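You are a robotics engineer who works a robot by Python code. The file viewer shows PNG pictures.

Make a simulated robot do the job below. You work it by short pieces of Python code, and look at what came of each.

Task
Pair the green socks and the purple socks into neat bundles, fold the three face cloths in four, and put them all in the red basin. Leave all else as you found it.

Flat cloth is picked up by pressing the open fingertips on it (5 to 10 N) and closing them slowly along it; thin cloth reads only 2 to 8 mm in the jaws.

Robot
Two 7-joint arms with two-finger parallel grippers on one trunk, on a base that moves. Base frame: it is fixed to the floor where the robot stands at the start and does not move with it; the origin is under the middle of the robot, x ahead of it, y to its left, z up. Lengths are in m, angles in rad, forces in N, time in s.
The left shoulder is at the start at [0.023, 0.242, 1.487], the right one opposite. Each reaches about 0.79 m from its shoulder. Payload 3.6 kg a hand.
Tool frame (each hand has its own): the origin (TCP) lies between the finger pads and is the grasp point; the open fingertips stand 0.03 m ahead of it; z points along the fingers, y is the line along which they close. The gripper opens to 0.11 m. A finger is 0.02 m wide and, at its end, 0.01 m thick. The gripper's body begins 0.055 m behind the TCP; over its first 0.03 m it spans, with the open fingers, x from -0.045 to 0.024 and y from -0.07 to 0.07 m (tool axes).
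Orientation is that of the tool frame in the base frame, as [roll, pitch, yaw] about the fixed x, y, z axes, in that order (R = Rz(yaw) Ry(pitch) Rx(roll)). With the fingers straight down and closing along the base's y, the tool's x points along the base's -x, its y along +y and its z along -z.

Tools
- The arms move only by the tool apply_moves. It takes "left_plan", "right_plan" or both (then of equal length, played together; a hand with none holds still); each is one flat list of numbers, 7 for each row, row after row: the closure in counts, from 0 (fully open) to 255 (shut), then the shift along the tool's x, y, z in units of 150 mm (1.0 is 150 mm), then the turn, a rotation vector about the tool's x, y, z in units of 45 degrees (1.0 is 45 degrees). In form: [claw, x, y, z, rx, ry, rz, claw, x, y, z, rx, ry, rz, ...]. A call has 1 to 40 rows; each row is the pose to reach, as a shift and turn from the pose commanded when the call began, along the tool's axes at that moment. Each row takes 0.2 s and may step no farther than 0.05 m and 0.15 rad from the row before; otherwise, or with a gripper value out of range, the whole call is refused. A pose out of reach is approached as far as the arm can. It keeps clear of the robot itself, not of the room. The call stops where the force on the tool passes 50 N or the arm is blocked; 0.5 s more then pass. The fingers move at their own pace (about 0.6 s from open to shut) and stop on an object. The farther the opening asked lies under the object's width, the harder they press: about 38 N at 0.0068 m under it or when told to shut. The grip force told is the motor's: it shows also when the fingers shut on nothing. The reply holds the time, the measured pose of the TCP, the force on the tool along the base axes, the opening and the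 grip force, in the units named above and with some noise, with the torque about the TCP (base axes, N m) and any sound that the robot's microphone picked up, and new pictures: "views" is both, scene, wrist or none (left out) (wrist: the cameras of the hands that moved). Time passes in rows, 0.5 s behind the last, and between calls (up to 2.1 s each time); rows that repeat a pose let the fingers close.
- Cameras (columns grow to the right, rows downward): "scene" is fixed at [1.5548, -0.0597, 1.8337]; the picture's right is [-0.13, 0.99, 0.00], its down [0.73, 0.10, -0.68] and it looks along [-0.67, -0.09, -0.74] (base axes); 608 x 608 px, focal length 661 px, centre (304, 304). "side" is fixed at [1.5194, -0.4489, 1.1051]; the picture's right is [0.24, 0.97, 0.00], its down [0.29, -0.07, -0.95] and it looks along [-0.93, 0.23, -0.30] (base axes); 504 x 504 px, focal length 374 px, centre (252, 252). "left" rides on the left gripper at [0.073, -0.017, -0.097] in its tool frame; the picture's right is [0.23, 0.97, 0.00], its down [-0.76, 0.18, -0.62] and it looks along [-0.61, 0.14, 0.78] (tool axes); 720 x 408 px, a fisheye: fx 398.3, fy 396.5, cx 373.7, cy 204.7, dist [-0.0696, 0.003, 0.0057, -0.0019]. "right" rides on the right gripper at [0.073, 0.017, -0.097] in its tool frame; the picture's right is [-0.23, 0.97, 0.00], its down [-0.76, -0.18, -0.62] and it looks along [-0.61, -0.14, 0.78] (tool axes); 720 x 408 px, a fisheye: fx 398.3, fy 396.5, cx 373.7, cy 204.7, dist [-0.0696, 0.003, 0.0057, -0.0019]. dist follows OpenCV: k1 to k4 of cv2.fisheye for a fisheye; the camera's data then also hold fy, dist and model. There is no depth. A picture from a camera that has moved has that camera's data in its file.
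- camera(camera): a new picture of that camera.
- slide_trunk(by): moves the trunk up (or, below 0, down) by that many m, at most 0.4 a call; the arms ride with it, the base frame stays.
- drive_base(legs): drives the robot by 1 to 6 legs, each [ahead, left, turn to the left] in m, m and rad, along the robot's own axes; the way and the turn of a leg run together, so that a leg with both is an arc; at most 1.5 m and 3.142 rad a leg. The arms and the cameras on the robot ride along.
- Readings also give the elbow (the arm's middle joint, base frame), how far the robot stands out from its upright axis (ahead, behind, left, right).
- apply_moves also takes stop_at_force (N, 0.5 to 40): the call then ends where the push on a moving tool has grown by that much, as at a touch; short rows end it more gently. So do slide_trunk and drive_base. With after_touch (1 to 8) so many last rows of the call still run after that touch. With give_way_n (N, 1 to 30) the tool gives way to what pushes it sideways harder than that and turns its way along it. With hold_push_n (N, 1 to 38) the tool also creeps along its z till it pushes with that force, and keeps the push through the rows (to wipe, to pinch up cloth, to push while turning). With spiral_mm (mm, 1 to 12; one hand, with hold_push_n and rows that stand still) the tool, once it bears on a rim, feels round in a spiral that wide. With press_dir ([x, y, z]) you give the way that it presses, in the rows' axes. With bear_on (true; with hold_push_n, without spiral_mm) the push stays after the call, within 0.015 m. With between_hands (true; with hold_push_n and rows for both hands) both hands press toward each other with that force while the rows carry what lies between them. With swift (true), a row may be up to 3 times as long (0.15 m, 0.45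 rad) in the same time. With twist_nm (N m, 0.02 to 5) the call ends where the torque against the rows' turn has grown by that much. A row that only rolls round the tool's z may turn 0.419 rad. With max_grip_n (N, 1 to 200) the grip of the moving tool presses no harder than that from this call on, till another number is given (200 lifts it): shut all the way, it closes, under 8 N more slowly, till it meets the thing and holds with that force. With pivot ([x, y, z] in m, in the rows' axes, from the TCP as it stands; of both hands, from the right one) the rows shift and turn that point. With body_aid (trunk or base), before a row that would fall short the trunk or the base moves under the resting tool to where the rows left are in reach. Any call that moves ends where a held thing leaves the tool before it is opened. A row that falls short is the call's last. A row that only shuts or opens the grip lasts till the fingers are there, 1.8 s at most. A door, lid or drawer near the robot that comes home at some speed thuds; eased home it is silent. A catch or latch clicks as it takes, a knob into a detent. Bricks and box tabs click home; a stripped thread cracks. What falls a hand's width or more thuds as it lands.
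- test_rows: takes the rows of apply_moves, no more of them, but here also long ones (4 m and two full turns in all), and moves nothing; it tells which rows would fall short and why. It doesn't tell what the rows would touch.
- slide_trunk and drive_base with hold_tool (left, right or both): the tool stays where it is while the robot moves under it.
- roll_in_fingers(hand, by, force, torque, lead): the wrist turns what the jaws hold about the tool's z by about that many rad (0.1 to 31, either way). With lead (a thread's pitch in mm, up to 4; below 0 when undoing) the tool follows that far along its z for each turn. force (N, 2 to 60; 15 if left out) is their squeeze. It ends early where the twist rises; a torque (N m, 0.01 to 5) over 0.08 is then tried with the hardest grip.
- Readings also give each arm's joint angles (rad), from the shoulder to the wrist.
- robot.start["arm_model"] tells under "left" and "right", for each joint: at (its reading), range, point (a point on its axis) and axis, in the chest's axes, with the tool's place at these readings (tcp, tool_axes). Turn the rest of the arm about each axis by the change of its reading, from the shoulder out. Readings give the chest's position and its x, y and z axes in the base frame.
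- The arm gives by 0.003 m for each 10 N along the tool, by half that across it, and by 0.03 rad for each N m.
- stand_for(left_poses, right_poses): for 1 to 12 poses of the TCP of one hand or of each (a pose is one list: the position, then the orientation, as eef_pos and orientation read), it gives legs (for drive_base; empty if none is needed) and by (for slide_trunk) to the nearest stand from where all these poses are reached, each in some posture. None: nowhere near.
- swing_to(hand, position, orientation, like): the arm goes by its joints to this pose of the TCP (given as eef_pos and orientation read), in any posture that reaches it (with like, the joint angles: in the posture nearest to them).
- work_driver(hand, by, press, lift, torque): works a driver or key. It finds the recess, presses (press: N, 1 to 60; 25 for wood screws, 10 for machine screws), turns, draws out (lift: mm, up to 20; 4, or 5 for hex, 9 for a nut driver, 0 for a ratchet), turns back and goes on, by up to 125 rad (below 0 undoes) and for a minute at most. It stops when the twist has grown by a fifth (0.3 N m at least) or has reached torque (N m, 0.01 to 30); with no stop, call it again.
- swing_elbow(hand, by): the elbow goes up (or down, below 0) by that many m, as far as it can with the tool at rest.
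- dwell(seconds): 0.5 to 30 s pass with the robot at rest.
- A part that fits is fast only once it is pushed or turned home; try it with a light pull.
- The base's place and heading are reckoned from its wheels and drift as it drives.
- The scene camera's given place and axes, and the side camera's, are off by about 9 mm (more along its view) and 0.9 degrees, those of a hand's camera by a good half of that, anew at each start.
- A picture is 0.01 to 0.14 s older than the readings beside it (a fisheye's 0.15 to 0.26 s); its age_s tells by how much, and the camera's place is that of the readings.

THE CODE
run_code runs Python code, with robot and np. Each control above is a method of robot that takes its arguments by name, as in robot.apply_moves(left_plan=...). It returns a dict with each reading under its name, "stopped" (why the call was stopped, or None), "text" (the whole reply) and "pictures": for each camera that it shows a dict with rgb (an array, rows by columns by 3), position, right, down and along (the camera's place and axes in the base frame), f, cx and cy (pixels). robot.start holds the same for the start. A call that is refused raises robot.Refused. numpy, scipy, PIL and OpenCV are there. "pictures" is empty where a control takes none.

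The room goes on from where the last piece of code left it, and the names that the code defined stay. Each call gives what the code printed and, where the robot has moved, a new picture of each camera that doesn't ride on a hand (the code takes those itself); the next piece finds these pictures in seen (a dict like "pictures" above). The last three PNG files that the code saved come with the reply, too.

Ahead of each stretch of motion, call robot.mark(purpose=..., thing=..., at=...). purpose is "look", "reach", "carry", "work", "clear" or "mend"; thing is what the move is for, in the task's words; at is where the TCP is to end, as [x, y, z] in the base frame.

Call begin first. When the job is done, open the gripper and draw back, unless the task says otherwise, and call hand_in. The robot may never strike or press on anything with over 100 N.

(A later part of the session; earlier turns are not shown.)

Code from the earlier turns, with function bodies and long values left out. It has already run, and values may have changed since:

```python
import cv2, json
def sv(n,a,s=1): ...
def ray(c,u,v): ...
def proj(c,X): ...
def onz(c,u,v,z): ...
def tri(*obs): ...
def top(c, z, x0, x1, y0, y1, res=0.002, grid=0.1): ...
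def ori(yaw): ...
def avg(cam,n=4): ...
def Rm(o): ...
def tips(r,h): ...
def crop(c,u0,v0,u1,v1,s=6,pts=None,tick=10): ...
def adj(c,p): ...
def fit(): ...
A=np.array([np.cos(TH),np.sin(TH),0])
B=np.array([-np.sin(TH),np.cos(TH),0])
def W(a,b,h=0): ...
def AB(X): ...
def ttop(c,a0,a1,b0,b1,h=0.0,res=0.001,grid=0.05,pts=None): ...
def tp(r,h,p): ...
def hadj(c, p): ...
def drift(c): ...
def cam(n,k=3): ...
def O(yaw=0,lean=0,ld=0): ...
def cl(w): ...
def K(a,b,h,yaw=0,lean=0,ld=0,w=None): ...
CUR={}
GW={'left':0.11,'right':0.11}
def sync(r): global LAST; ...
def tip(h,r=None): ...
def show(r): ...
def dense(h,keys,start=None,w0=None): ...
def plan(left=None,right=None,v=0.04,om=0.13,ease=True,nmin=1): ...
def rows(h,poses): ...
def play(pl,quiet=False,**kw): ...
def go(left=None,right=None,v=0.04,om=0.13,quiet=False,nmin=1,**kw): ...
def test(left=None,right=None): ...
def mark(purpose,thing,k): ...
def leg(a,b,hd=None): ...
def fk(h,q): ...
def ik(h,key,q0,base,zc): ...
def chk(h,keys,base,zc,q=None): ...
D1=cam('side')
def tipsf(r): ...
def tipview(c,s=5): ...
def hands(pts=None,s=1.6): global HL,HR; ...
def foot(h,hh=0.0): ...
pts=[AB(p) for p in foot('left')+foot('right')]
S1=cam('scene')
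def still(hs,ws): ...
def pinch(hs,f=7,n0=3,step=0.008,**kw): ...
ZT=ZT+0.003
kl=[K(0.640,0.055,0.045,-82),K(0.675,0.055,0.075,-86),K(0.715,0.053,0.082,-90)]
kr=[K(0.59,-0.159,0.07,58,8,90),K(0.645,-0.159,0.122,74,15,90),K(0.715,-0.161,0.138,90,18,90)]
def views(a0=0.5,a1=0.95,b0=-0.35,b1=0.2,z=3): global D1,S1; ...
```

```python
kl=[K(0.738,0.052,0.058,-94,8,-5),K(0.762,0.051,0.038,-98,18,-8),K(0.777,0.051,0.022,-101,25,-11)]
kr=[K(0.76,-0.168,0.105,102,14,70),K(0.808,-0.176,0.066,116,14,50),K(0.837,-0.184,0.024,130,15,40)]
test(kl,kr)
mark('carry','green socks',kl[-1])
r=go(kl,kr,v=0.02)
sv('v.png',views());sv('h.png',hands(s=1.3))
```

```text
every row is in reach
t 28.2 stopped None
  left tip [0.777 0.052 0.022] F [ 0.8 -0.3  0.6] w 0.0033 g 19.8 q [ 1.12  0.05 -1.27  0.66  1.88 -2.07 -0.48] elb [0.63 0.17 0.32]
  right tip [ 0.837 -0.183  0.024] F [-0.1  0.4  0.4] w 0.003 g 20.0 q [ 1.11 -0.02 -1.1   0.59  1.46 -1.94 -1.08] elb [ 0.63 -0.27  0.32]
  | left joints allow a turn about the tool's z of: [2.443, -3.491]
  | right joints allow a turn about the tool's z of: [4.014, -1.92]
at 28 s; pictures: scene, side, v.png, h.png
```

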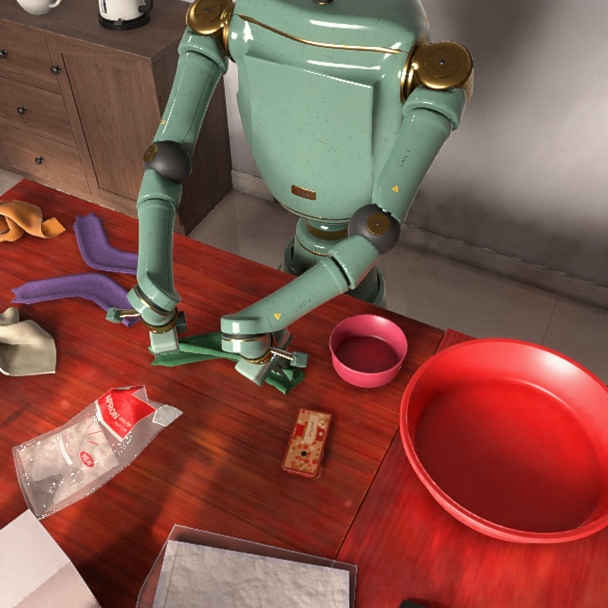

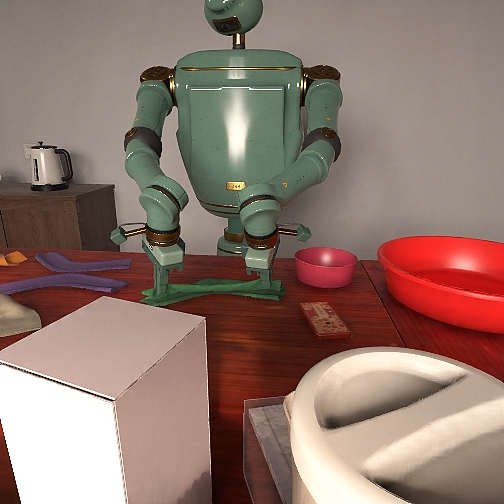

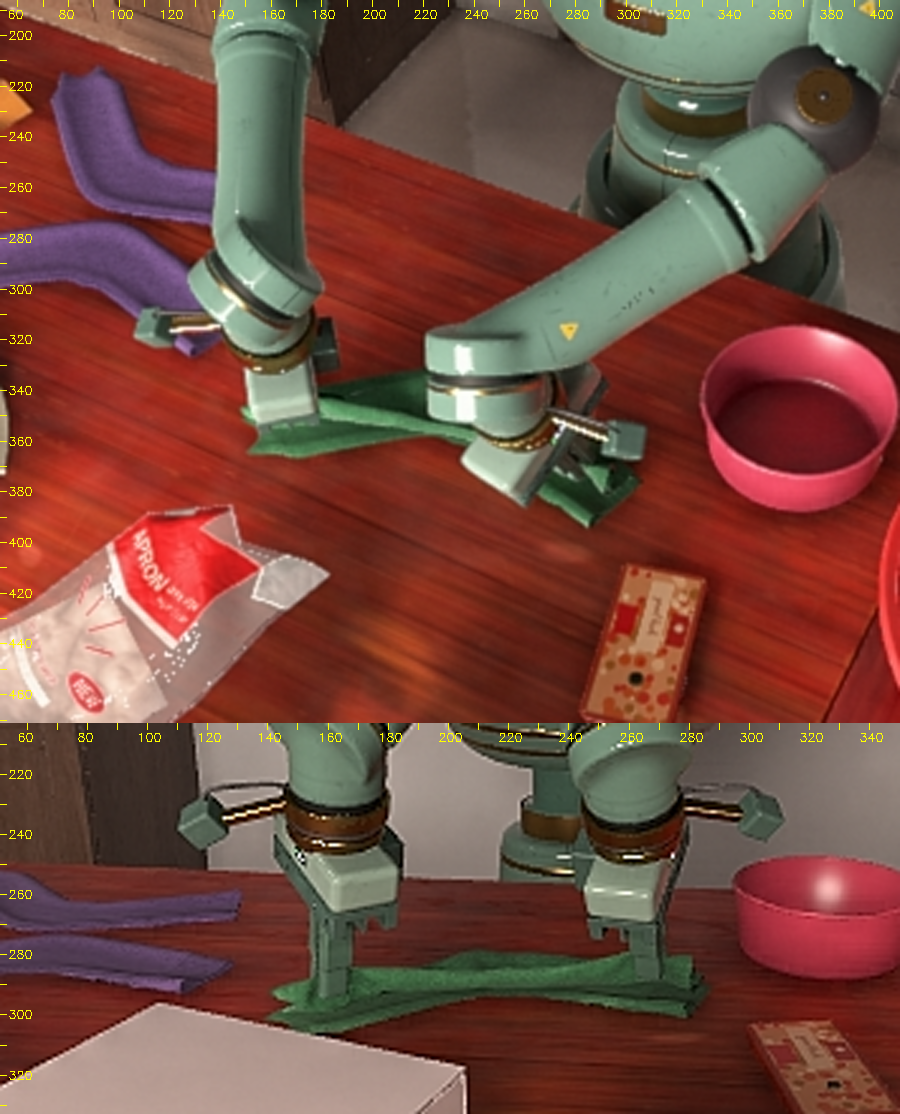

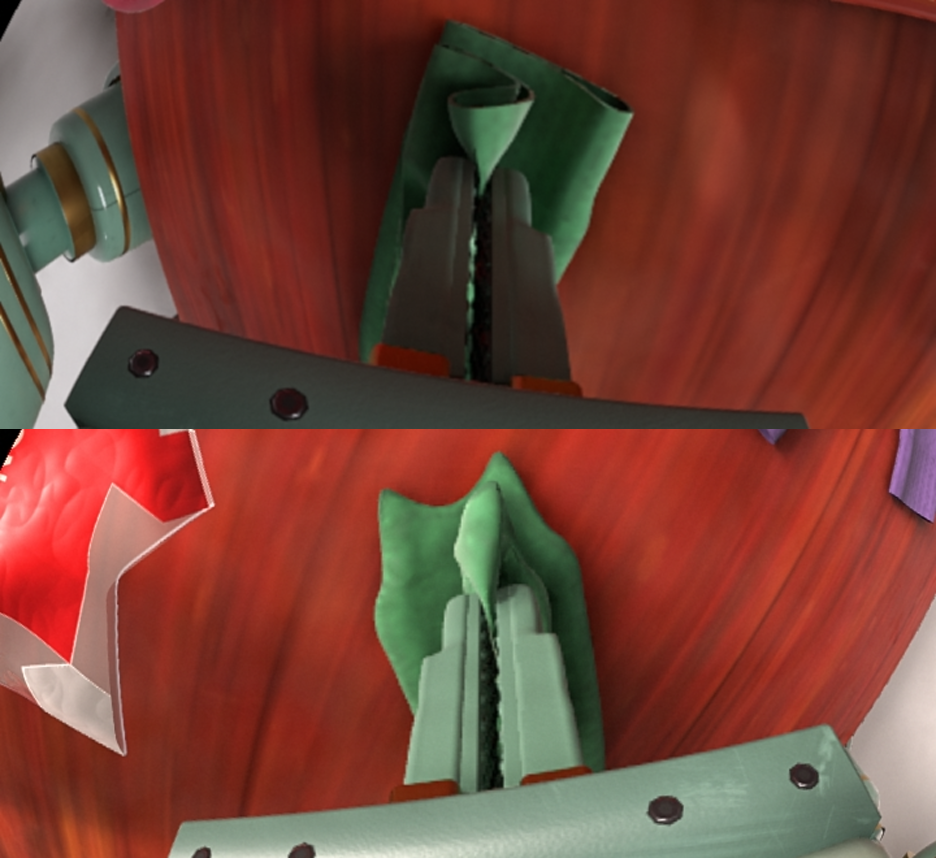

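```python
kl=[K(0.782,0.050,0.024,-101,25,-11,w=0.04),K(0.785,0.052,0.06,-101,12,-11,w=0.06),K(0.775,0.06,0.10,-101,10,110,w=0.085)]
kr=[K(0.841,-0.180,0.026,130,15,40,w=0.04),K(0.842,-0.18,0.06,130,6,40,w=0.06),K(0.835,-0.187,0.10,130,12,-100,w=0.085)]
mark('clear','green socks',kl[-1])
r=go(kl,kr,v=0.03)
sv('v.png',views());sv('h.png',hands(s=1.3))
sv('t.png',np.hstack([ttop(c,0.66,0.92,-0.27,0.13,0.012,0.0008,0.02) for c in(HL,HR,S1)]))
```

```text
t 29.9 stopped None
  left tip [0.775 0.06  0.1  ] F [-0.1  0.1  0. ] w 0.0851 g 0.0 q [ 1.    0.57 -1.16  1.71  1.59 -1.76 -0.23] elb [0.58 0.32 0.31]
  right tip [ 0.835 -0.188  0.1  ] F [ 0.7 -0.1  0. ] w 0.0851 g 0.0 q [ 0.94  0.41 -0.91  1.41  1.57 -1.87 -0.93] elb [ 0.6  -0.41  0.29]
  | left joints allow a turn about the tool's z of: [2.793, -3.142]
  | right joints allow a turn about the tool's z of: [3.84, -1.92]
at 30 s; pictures: scene, side, v.png, h.png, t.png
```

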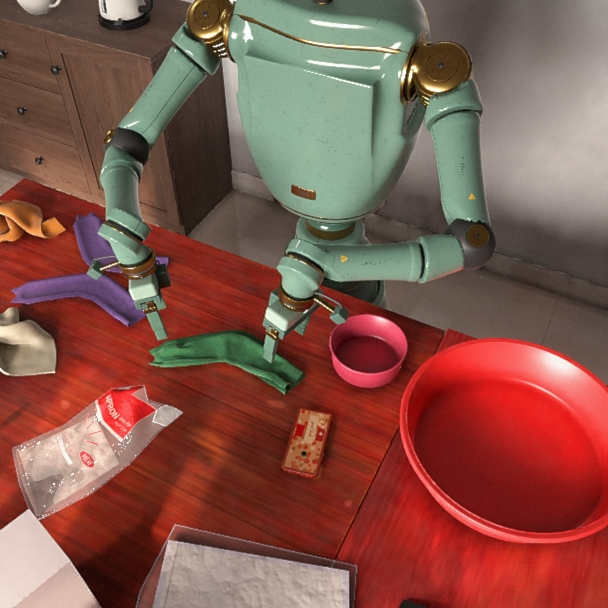

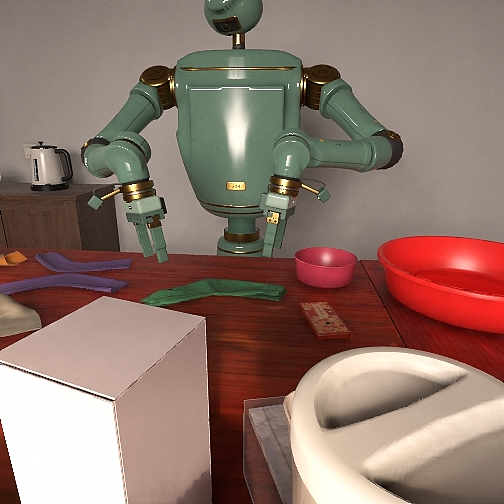

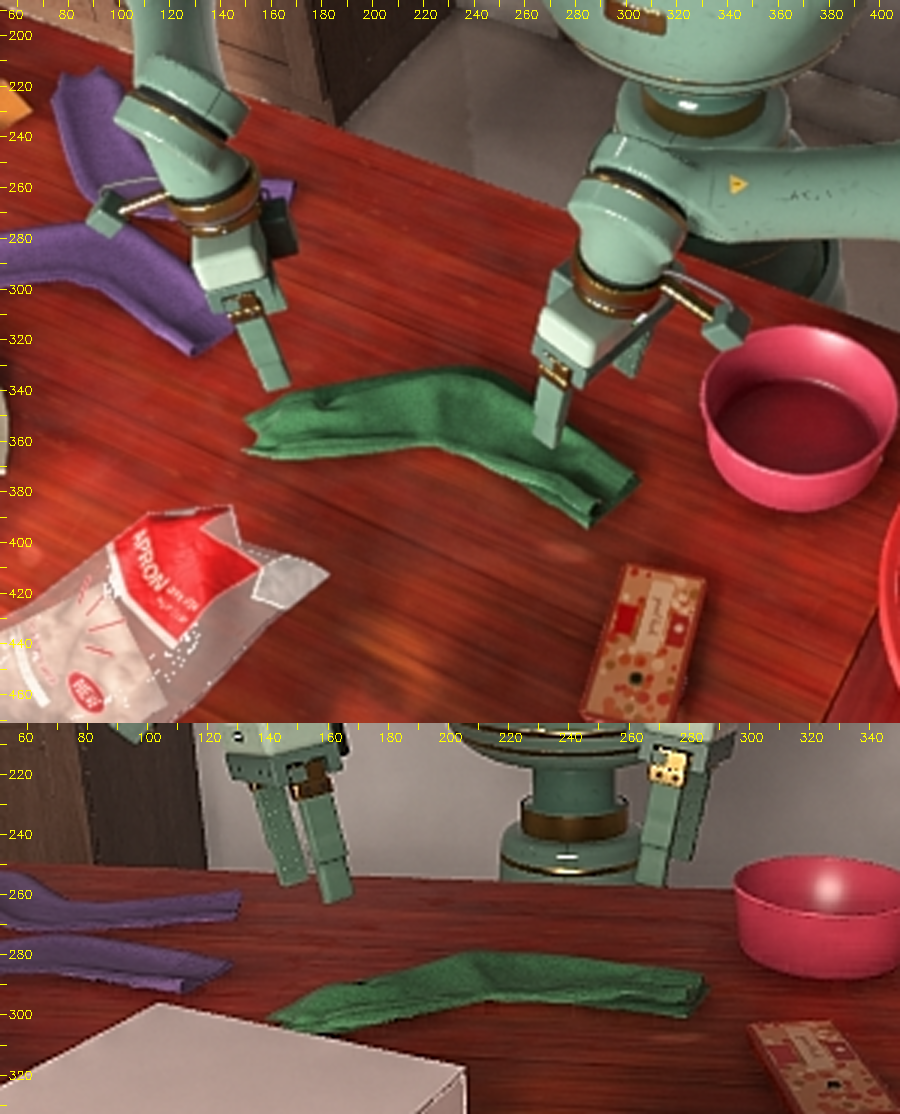

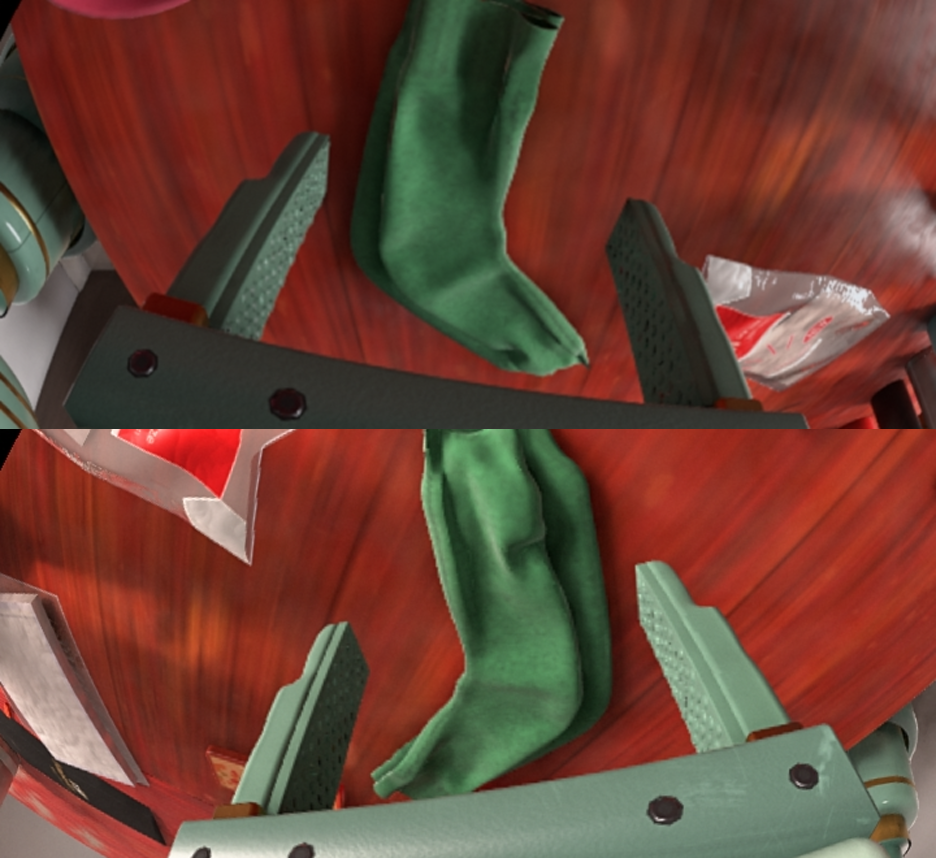

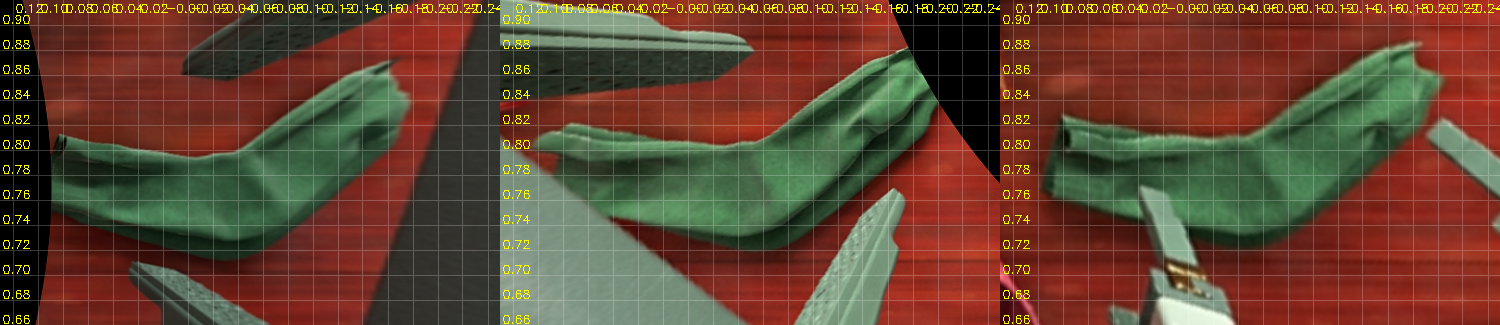

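```python
kr=[K(0.848,-0.195,0.085,80,4,-100,w=0.07),K(0.852,-0.198,0.045,38,3,-52,w=0.056)]
kl=[K(0.782,0.11,0.12,-55,15,90,w=0.07),K(0.788,0.14,0.12,-12,20,80,w=0.052)]
test(kl,kr)
mark('reach','green socks',K(0.852,-0.198,0.0,38))
r=go(kl,kr)
sv('h.png',hands(foot('right',0.004),s=1.5))
```

```text
every row is in reach
t 33.3 stopped None
  left tip [0.788 0.14  0.12 ] F [-0.1 -0.4  0.1] w 0.0533 g 0.1 q [ 1.05  0.77 -1.13  1.56  1.94 -1.65  0.94] elb [0.56 0.38 0.35]
  right tip [ 0.852 -0.197  0.045] F [0.3 0.1 0.3] w 0.0562 g 0.0 q [ 0.99  0.24 -0.97  1.06  1.45 -1.86  0.55] elb [ 0.61 -0.36  0.3 ]
  | left joints allow a turn about the tool's z of: [4.014, -2.094]
  | right joints allow a turn about the tool's z of: [2.443, -3.491]
at 33 s; pictures: scene, side, h.png
```

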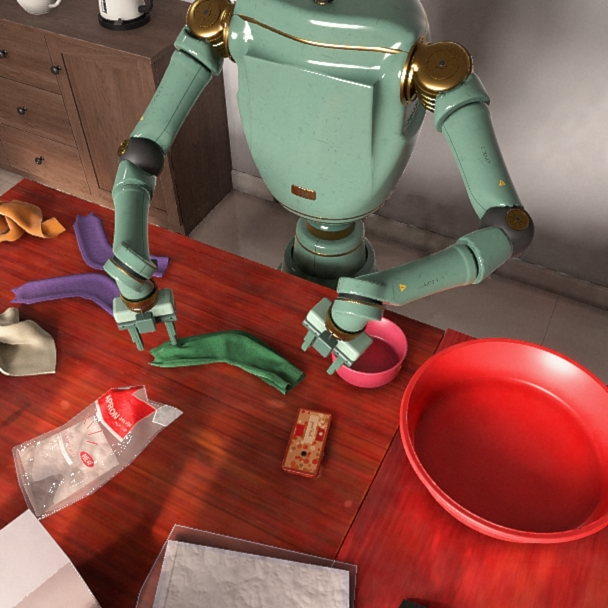

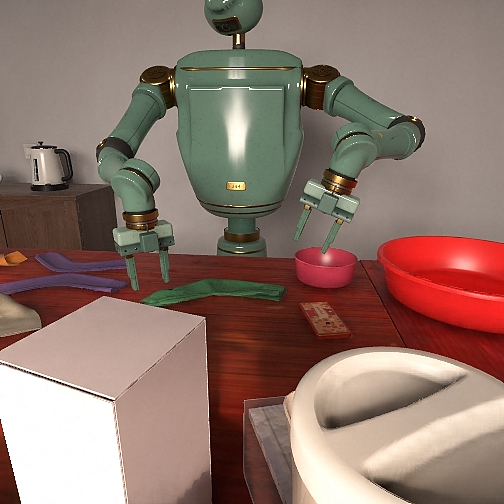

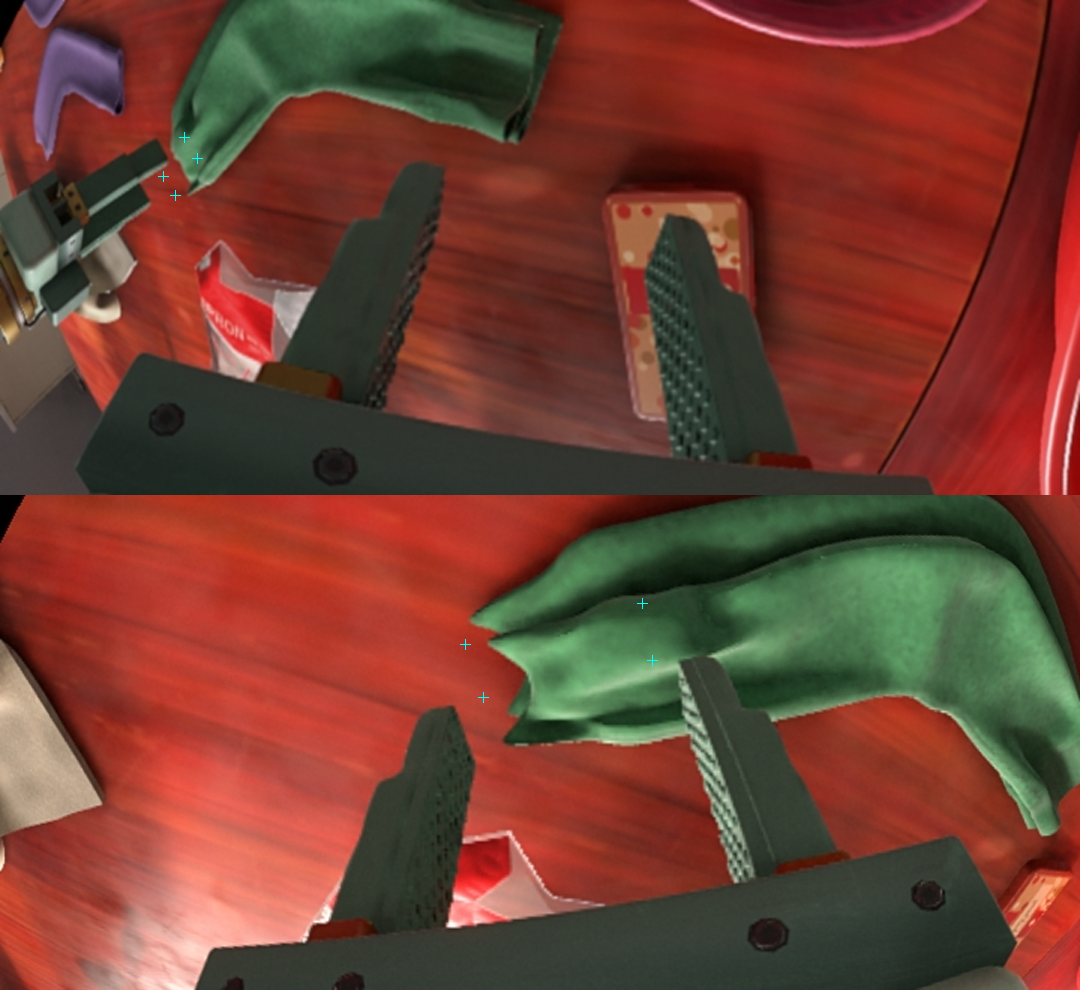

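```python
def dv(deg): return A*np.cos(np.radians(deg))+B*np.sin(np.radians(deg))
def pinch(hs,f=7,n0=2,step=0.008,keep=None,frac=0.8,**kw):
    n=int(np.ceil(max(GW[h] for h in hs)/step));pl={}
    for h in hs:
        ws=[GW[h]]*n0+[GW[h]*(1-(i+1)/n) for i in range(n)]+[0.0]
        d=dv(keep[h])*frac if keep and keep.get(h) is not None else np.zeros(3)
        pl[h]=[(CUR[h][0]+d*(GW[h]-w)/2,CUR[h][1],w) for w in ws]
    return play(pl,hold_push_n=f,**kw)
r=go(right=[K(0.851,-0.197,0.012,38,3,-52)],v=0.03,quiet=True)
r=pinch(['right'],keep={'right':128},max_grip_n=20)
sv('h.png',hands(s=1.5))
```

```text
t 37.0 stopped None
  left tip [0.788 0.14  0.121] F [-0.3  0.   0.4] w 0.0533 g 0.0 q [ 1.05  0.77 -1.13  1.56  1.94 -1.65  0.94] elb [0.56 0.38 0.35]
  right tip [ 0.837 -0.178  0.006] F [-0.1  1.   9. ] w 0.0052 g 23.0 q [ 0.94  0.19 -1.    1.    1.35 -1.74  0.51] elb [ 0.6  -0.34  0.28]
  | right joints allow a turn about the tool's z of: [2.967, -3.491]
at 37 s; pictures: scene, side, h.png
```

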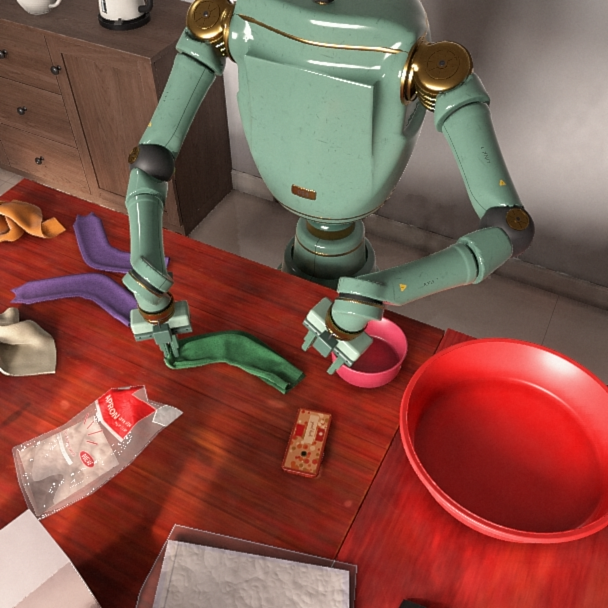

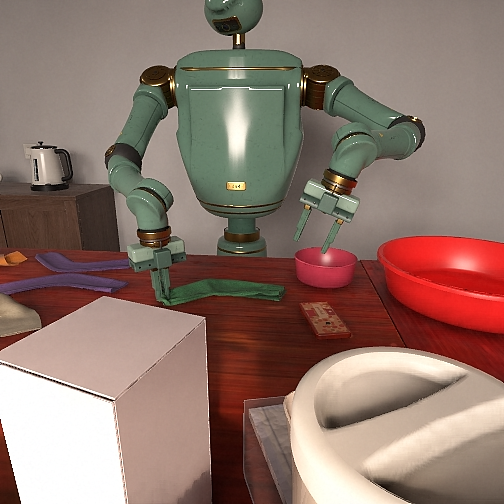

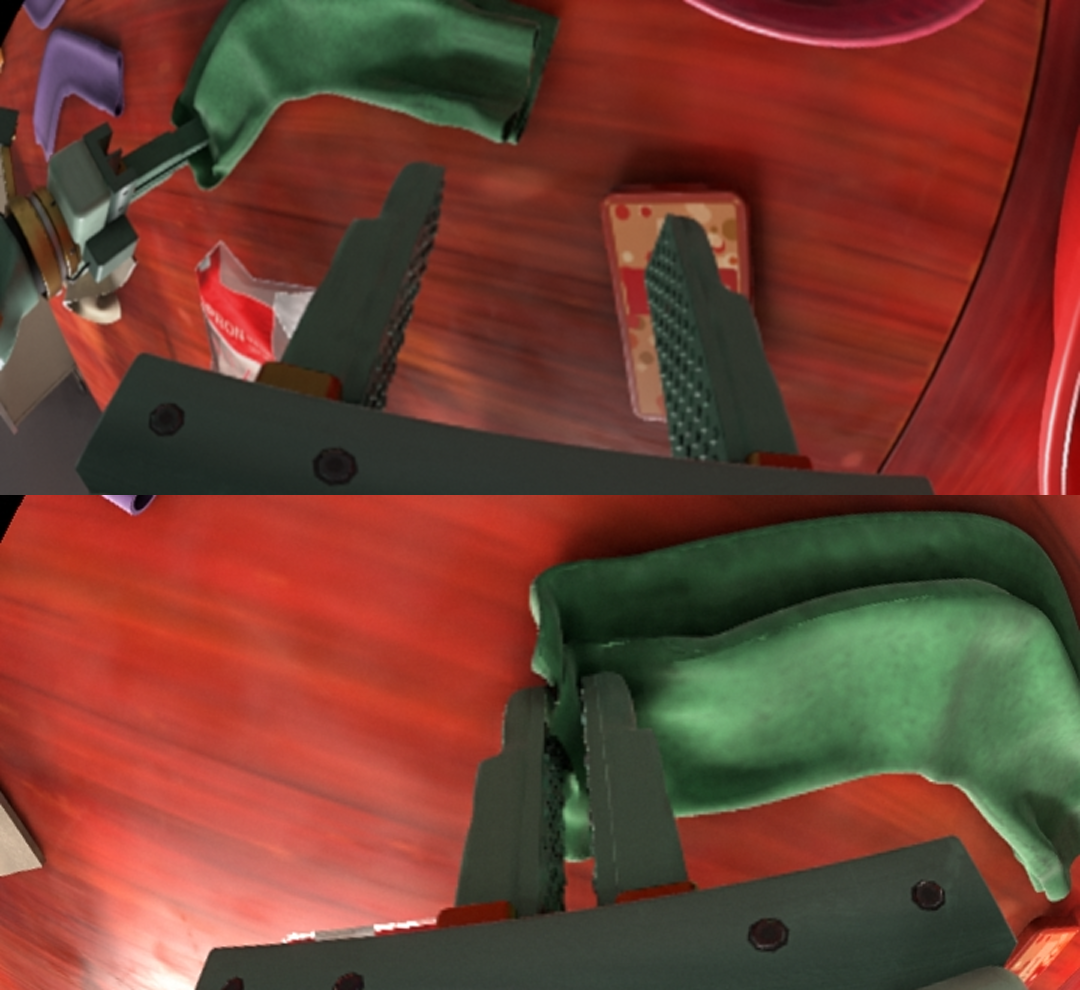

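```python
kr=[K(0.830,-0.168,0.04,37,3,120),K(0.808,-0.135,0.066,32,12,118),K(0.788,-0.098,0.058,26,25,114),K(0.775,-0.068,0.036,22,34,112)]
test(None,kr)
mark('work','green socks',kr[-1])
r=go(right=kr,v=0.02)
sv('v.png',views());sv('h.png',hands(s=1.3))
```

```text
every row is in reach
t 39.7 stopped None
  left tip [0.788 0.14  0.12 ] F [-0.1  0.   0.1] w 0.0533 g 0.0 q [ 1.05  0.77 -1.13  1.56  1.94 -1.65  0.94] elb [0.56 0.38 0.35]
  right tip [ 0.774 -0.069  0.032] F [-1.5  0.4  0.3] w 0.0048 g 21.6 q [ 0.94 -0.27 -1.35  0.84  1.11 -2.24  1.52] elb [ 0.59 -0.2   0.29]
  | right joints allow a turn about the tool's z of: [1.571, -4.538]
at 40 s; pictures: scene, side, v.png, h.png
```

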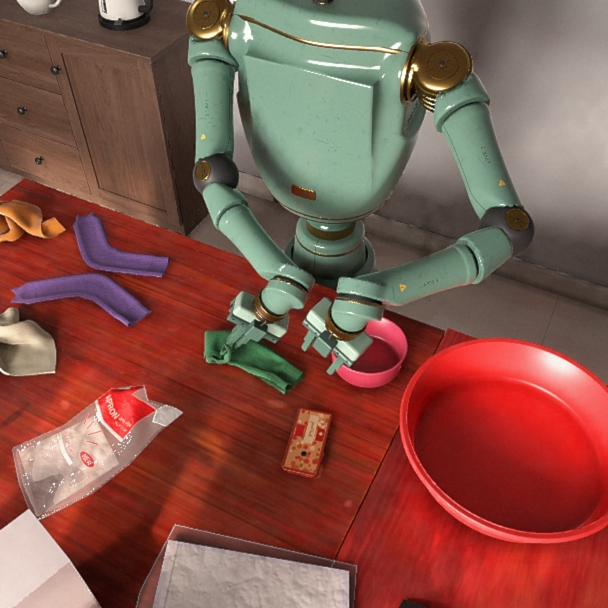

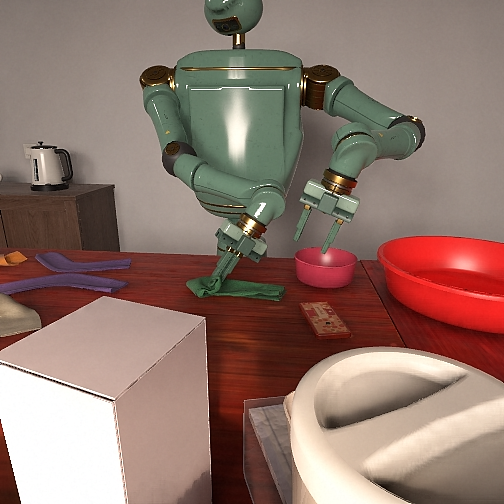

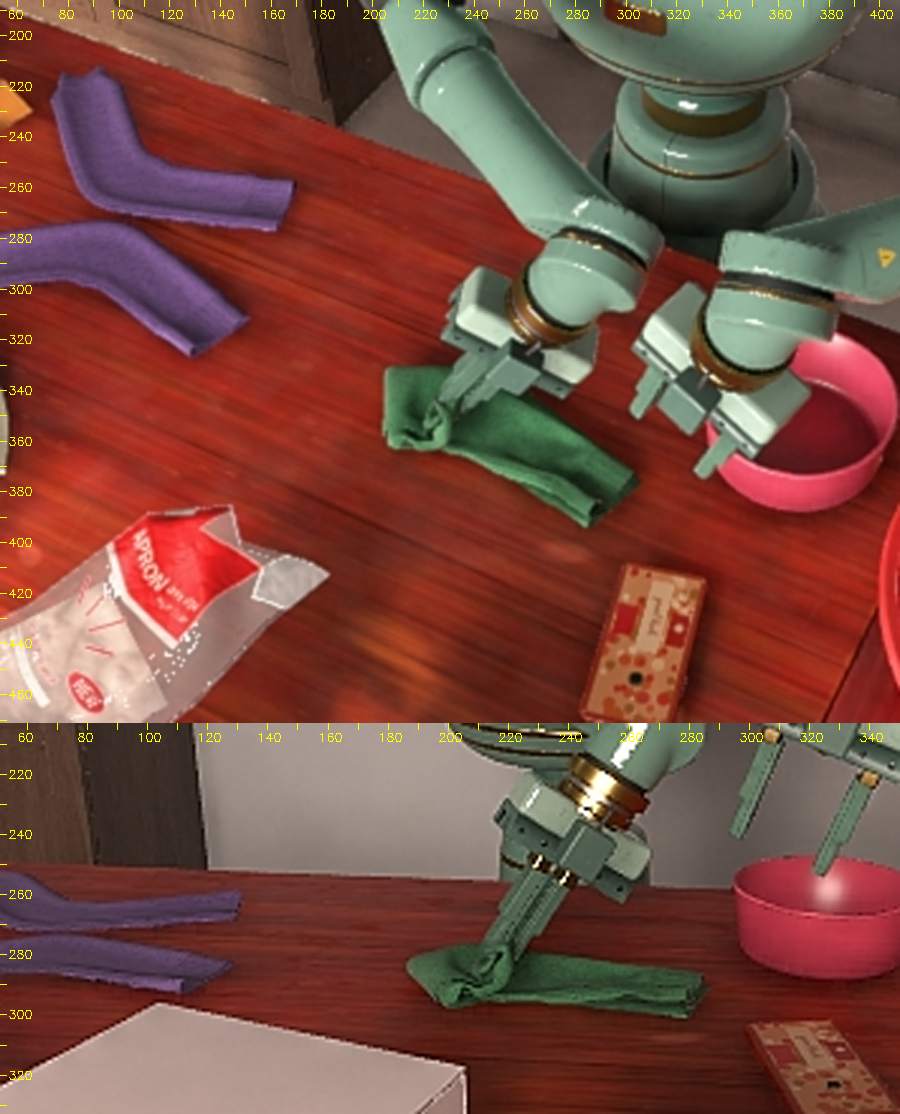

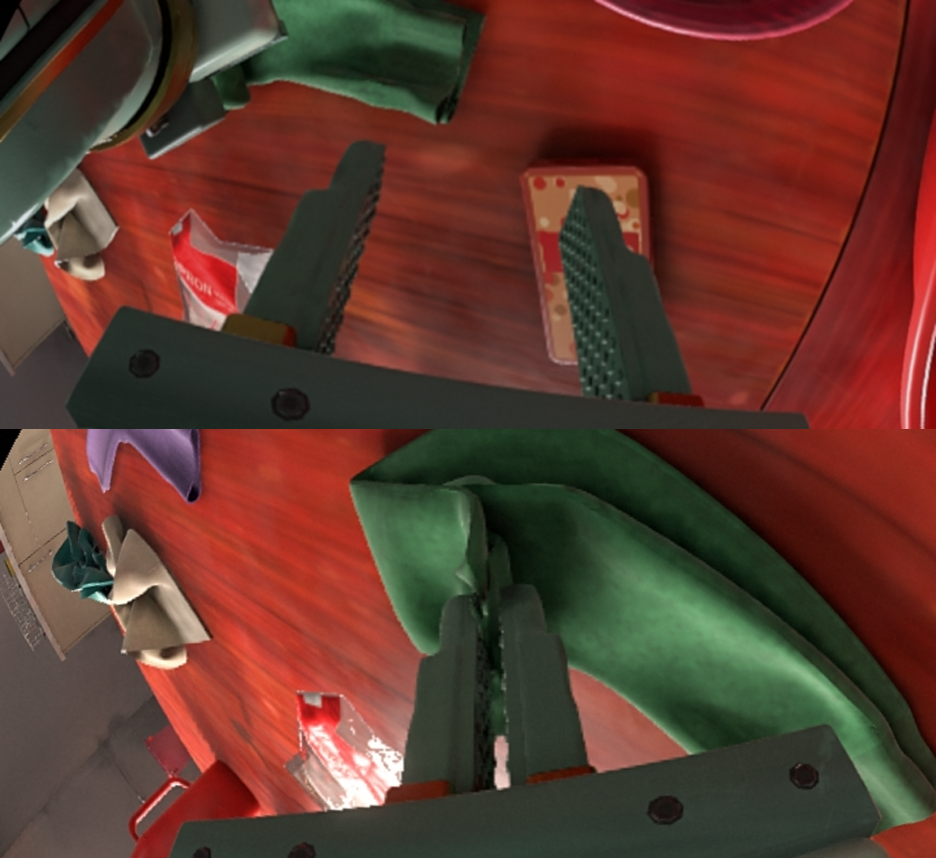

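```python
kr=[K(0.769,-0.052,0.028,22,34,112,w=0.035),K(0.762,-0.035,0.04,22,30,112,w=0.04),K(0.755,-0.05,0.09,25,15,112,w=0.04),K(0.73,-0.2,0.14,35,10,-90,w=0.04)]
mark('clear','green socks',kr[-1])
r=go(right=kr,v=0.035,quiet=True)
kl=[K(0.786,0.09,0.085,-12,10,78),K(0.784,0.072,0.045,-12,3,78,w=0.052)]
mark('reach','green socks',K(0.784,0.072,0.0,-12))
r=go(left=kl)
sv('v.png',views());sv('h.png',hands(foot('left',0.004),s=1.5))
sv('t.png',np.hstack([ttop(c,0.66,0.9,-0.2,0.13,0.012,0.0006,0.02) for c in(HL,S1)]))
```

```text
t 44.0 stopped None
  left tip [0.783 0.072 0.045] F [ 0.1 -0.1 -0.1] w 0.0533 g 0.0 q [ 1.04  0.48 -1.31  1.47  1.58 -1.7   1.24] elb [0.6  0.3  0.32]
  right tip [ 0.73  -0.199  0.141] F [0.5 0.1 0.2] w 0.04 g 0.2 q [ 0.71  0.49 -0.72  1.93  1.8  -2.36  1.21] elb [ 0.55 -0.44  0.26]
  | left joints allow a turn about the tool's z of: [4.189, -1.745]
at 44 s; pictures: scene, side, v.png, h.png, t.png
```

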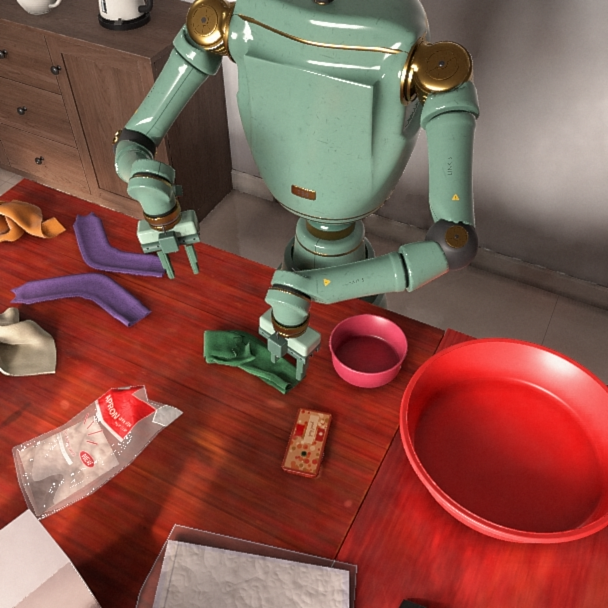

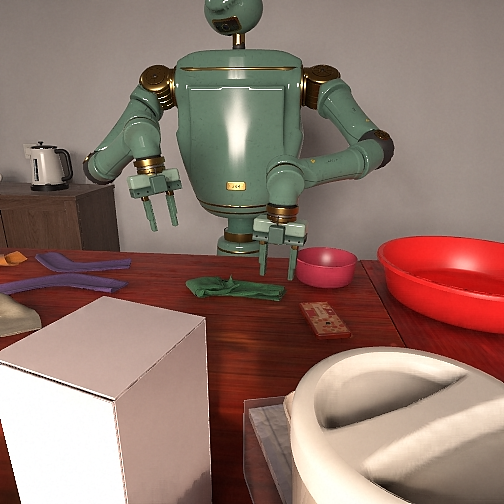

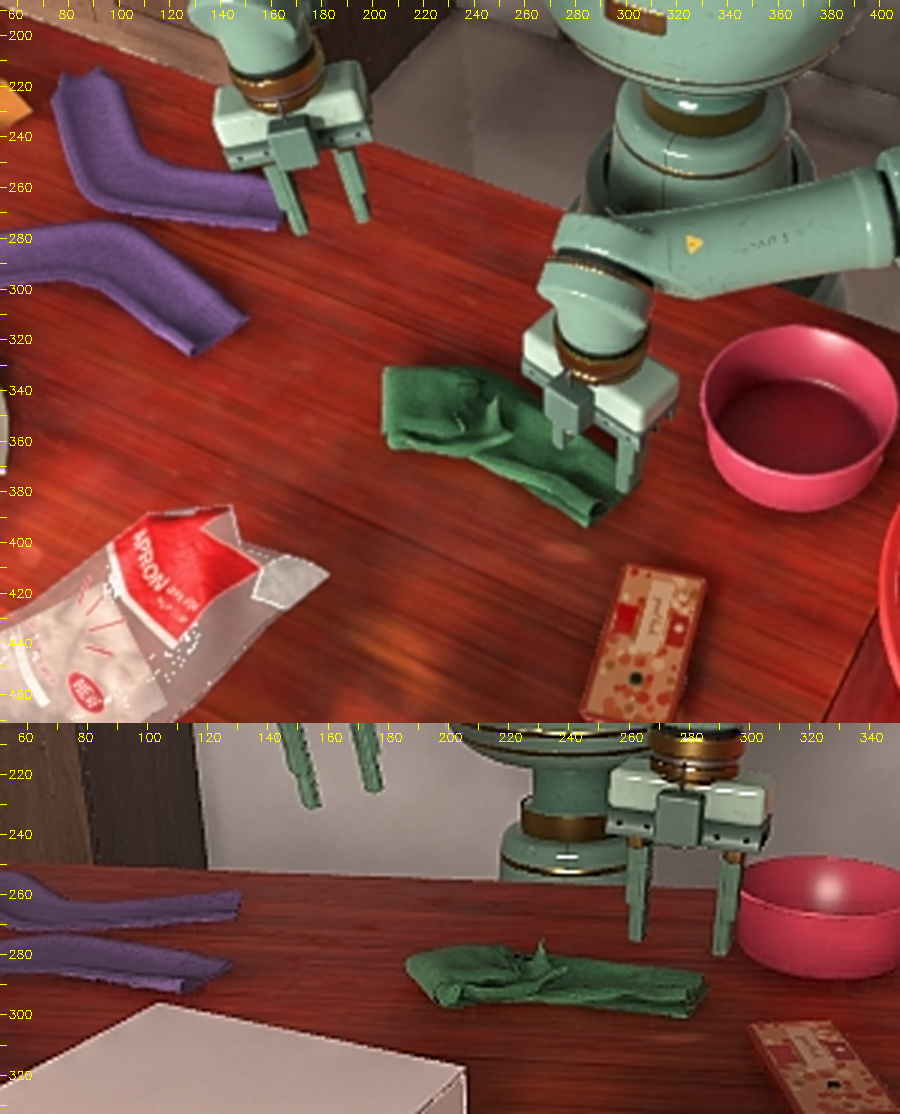

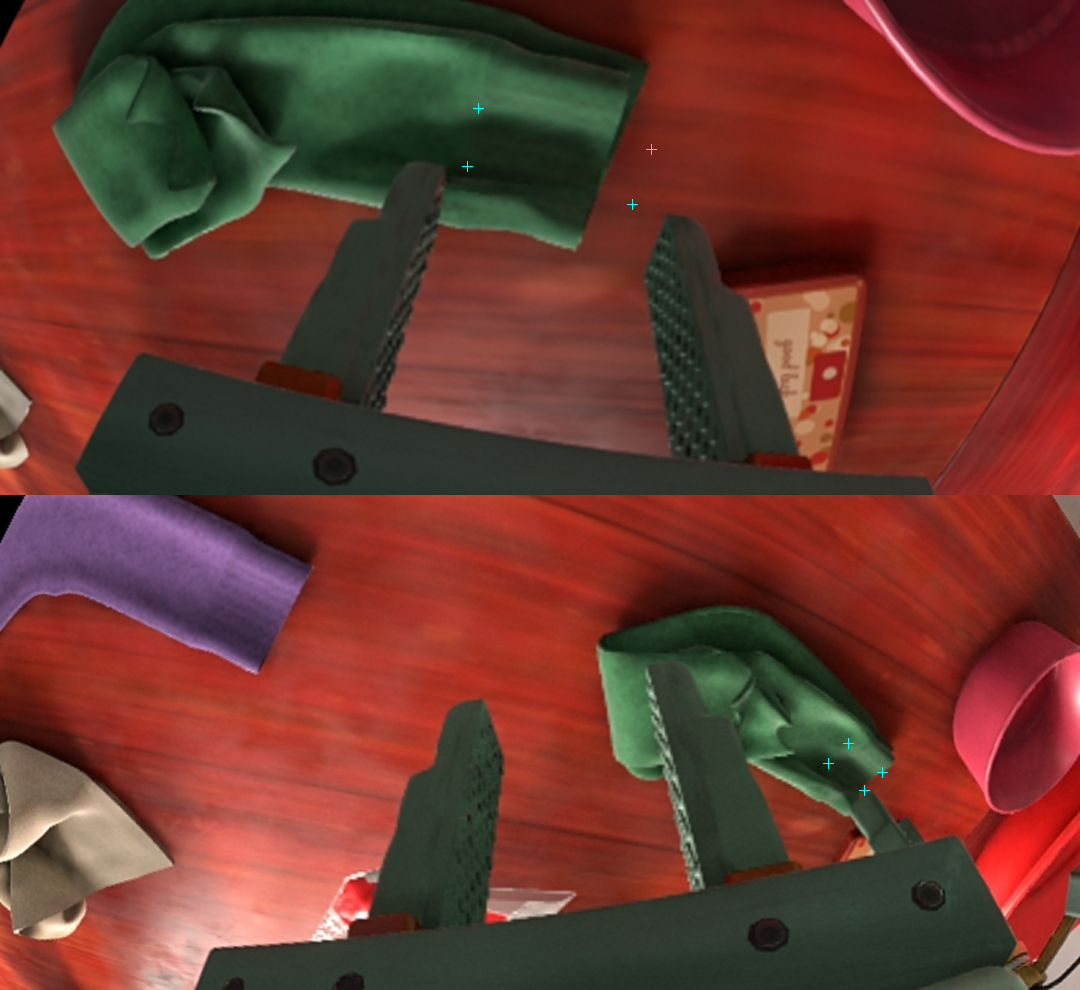

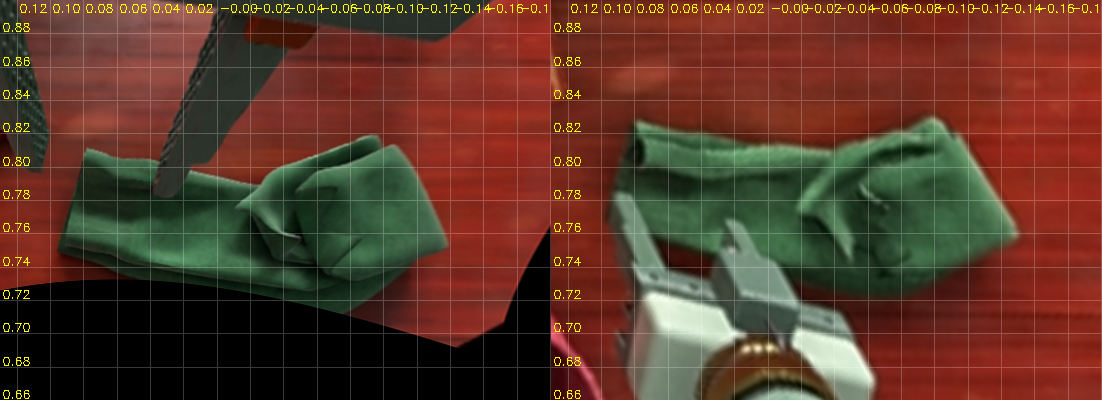

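```python
r=go(left=[K(0.779,0.071,0.012,-12,3,78)],v=0.03,quiet=True)
r=pinch(['left'],keep={'left':-102},max_grip_n=20)
h1=hands(s=1.2)[:396]
if r['left_width']>0.004:
    kl=[K(0.773,0.040,0.04,-10,3,-95),K(0.771,0.008,0.068,-4,12,-90),K(0.773,-0.03,0.066,3,25,-85),K(0.777,-0.062,0.048,9,35,-81)]
    kr=[K(0.72,-0.21,0.14,35,10,-90),K(0.70,-0.25,0.14,38,10,-90),K(0.67,-0.30,0.14,42,8,-90),K(0.63,-0.35,0.14,46,4,-90)]
    mark('work','green socks',kl[-1])
    r=go(kl,kr,v=0.022)
sv('v.png',views());sv('h.png',np.vstack([h1,hands(s=1.2)]))
```

```text
t 47.5 stopped None
  left tip [0.776 0.049 0.001] F [ 0.5 -0.1  6.1] w 0.007 g 10.6 q [ 0.98  0.4  -1.33  1.36  1.46 -1.6   1.2 ] elb [0.59 0.27 0.29]
  right tip [ 0.73  -0.199  0.141] F [0.5 0.1 0.1] w 0.04 g 0.1 q [ 0.71  0.49 -0.72  1.93  1.8  -2.36  1.21] elb [ 0.55 -0.44  0.26]
  | left joints allow a turn about the tool's z of: [4.189, -1.745]
OFF left 0.0133 0.061
OFF right 0.0107 0.02
t 50.5 stopped None
  left tip [ 0.774 -0.052  0.053] F [0.8 0.  0.8] w 0.0059 g 18.7 q [ 1.18 -0.42 -1.61  0.41  1.66 -2.12  1.77] elb [0.6  0.02 0.35]
  right tip [ 0.637 -0.341  0.14 ] F [0.1 0.3 0.1] w 0.04 g 0.0 q [ 0.3   0.93 -0.4   2.29  1.85 -2.25  0.86] elb [ 0.43 -0.55  0.3 ]
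  | left hand out of reach, approached as far as the arm can: row 10 (row 10: joint 2 at its end (1 is at the shoulder); short by 0.007 m and 0.035 rad)
  | left joints allow a turn about the tool's z of: [4.712, -1.222]
  | right joints allow a turn about the tool's z of: [2.094, -4.014]
at 51 s; pictures: scene, side, v.png, h.png
```

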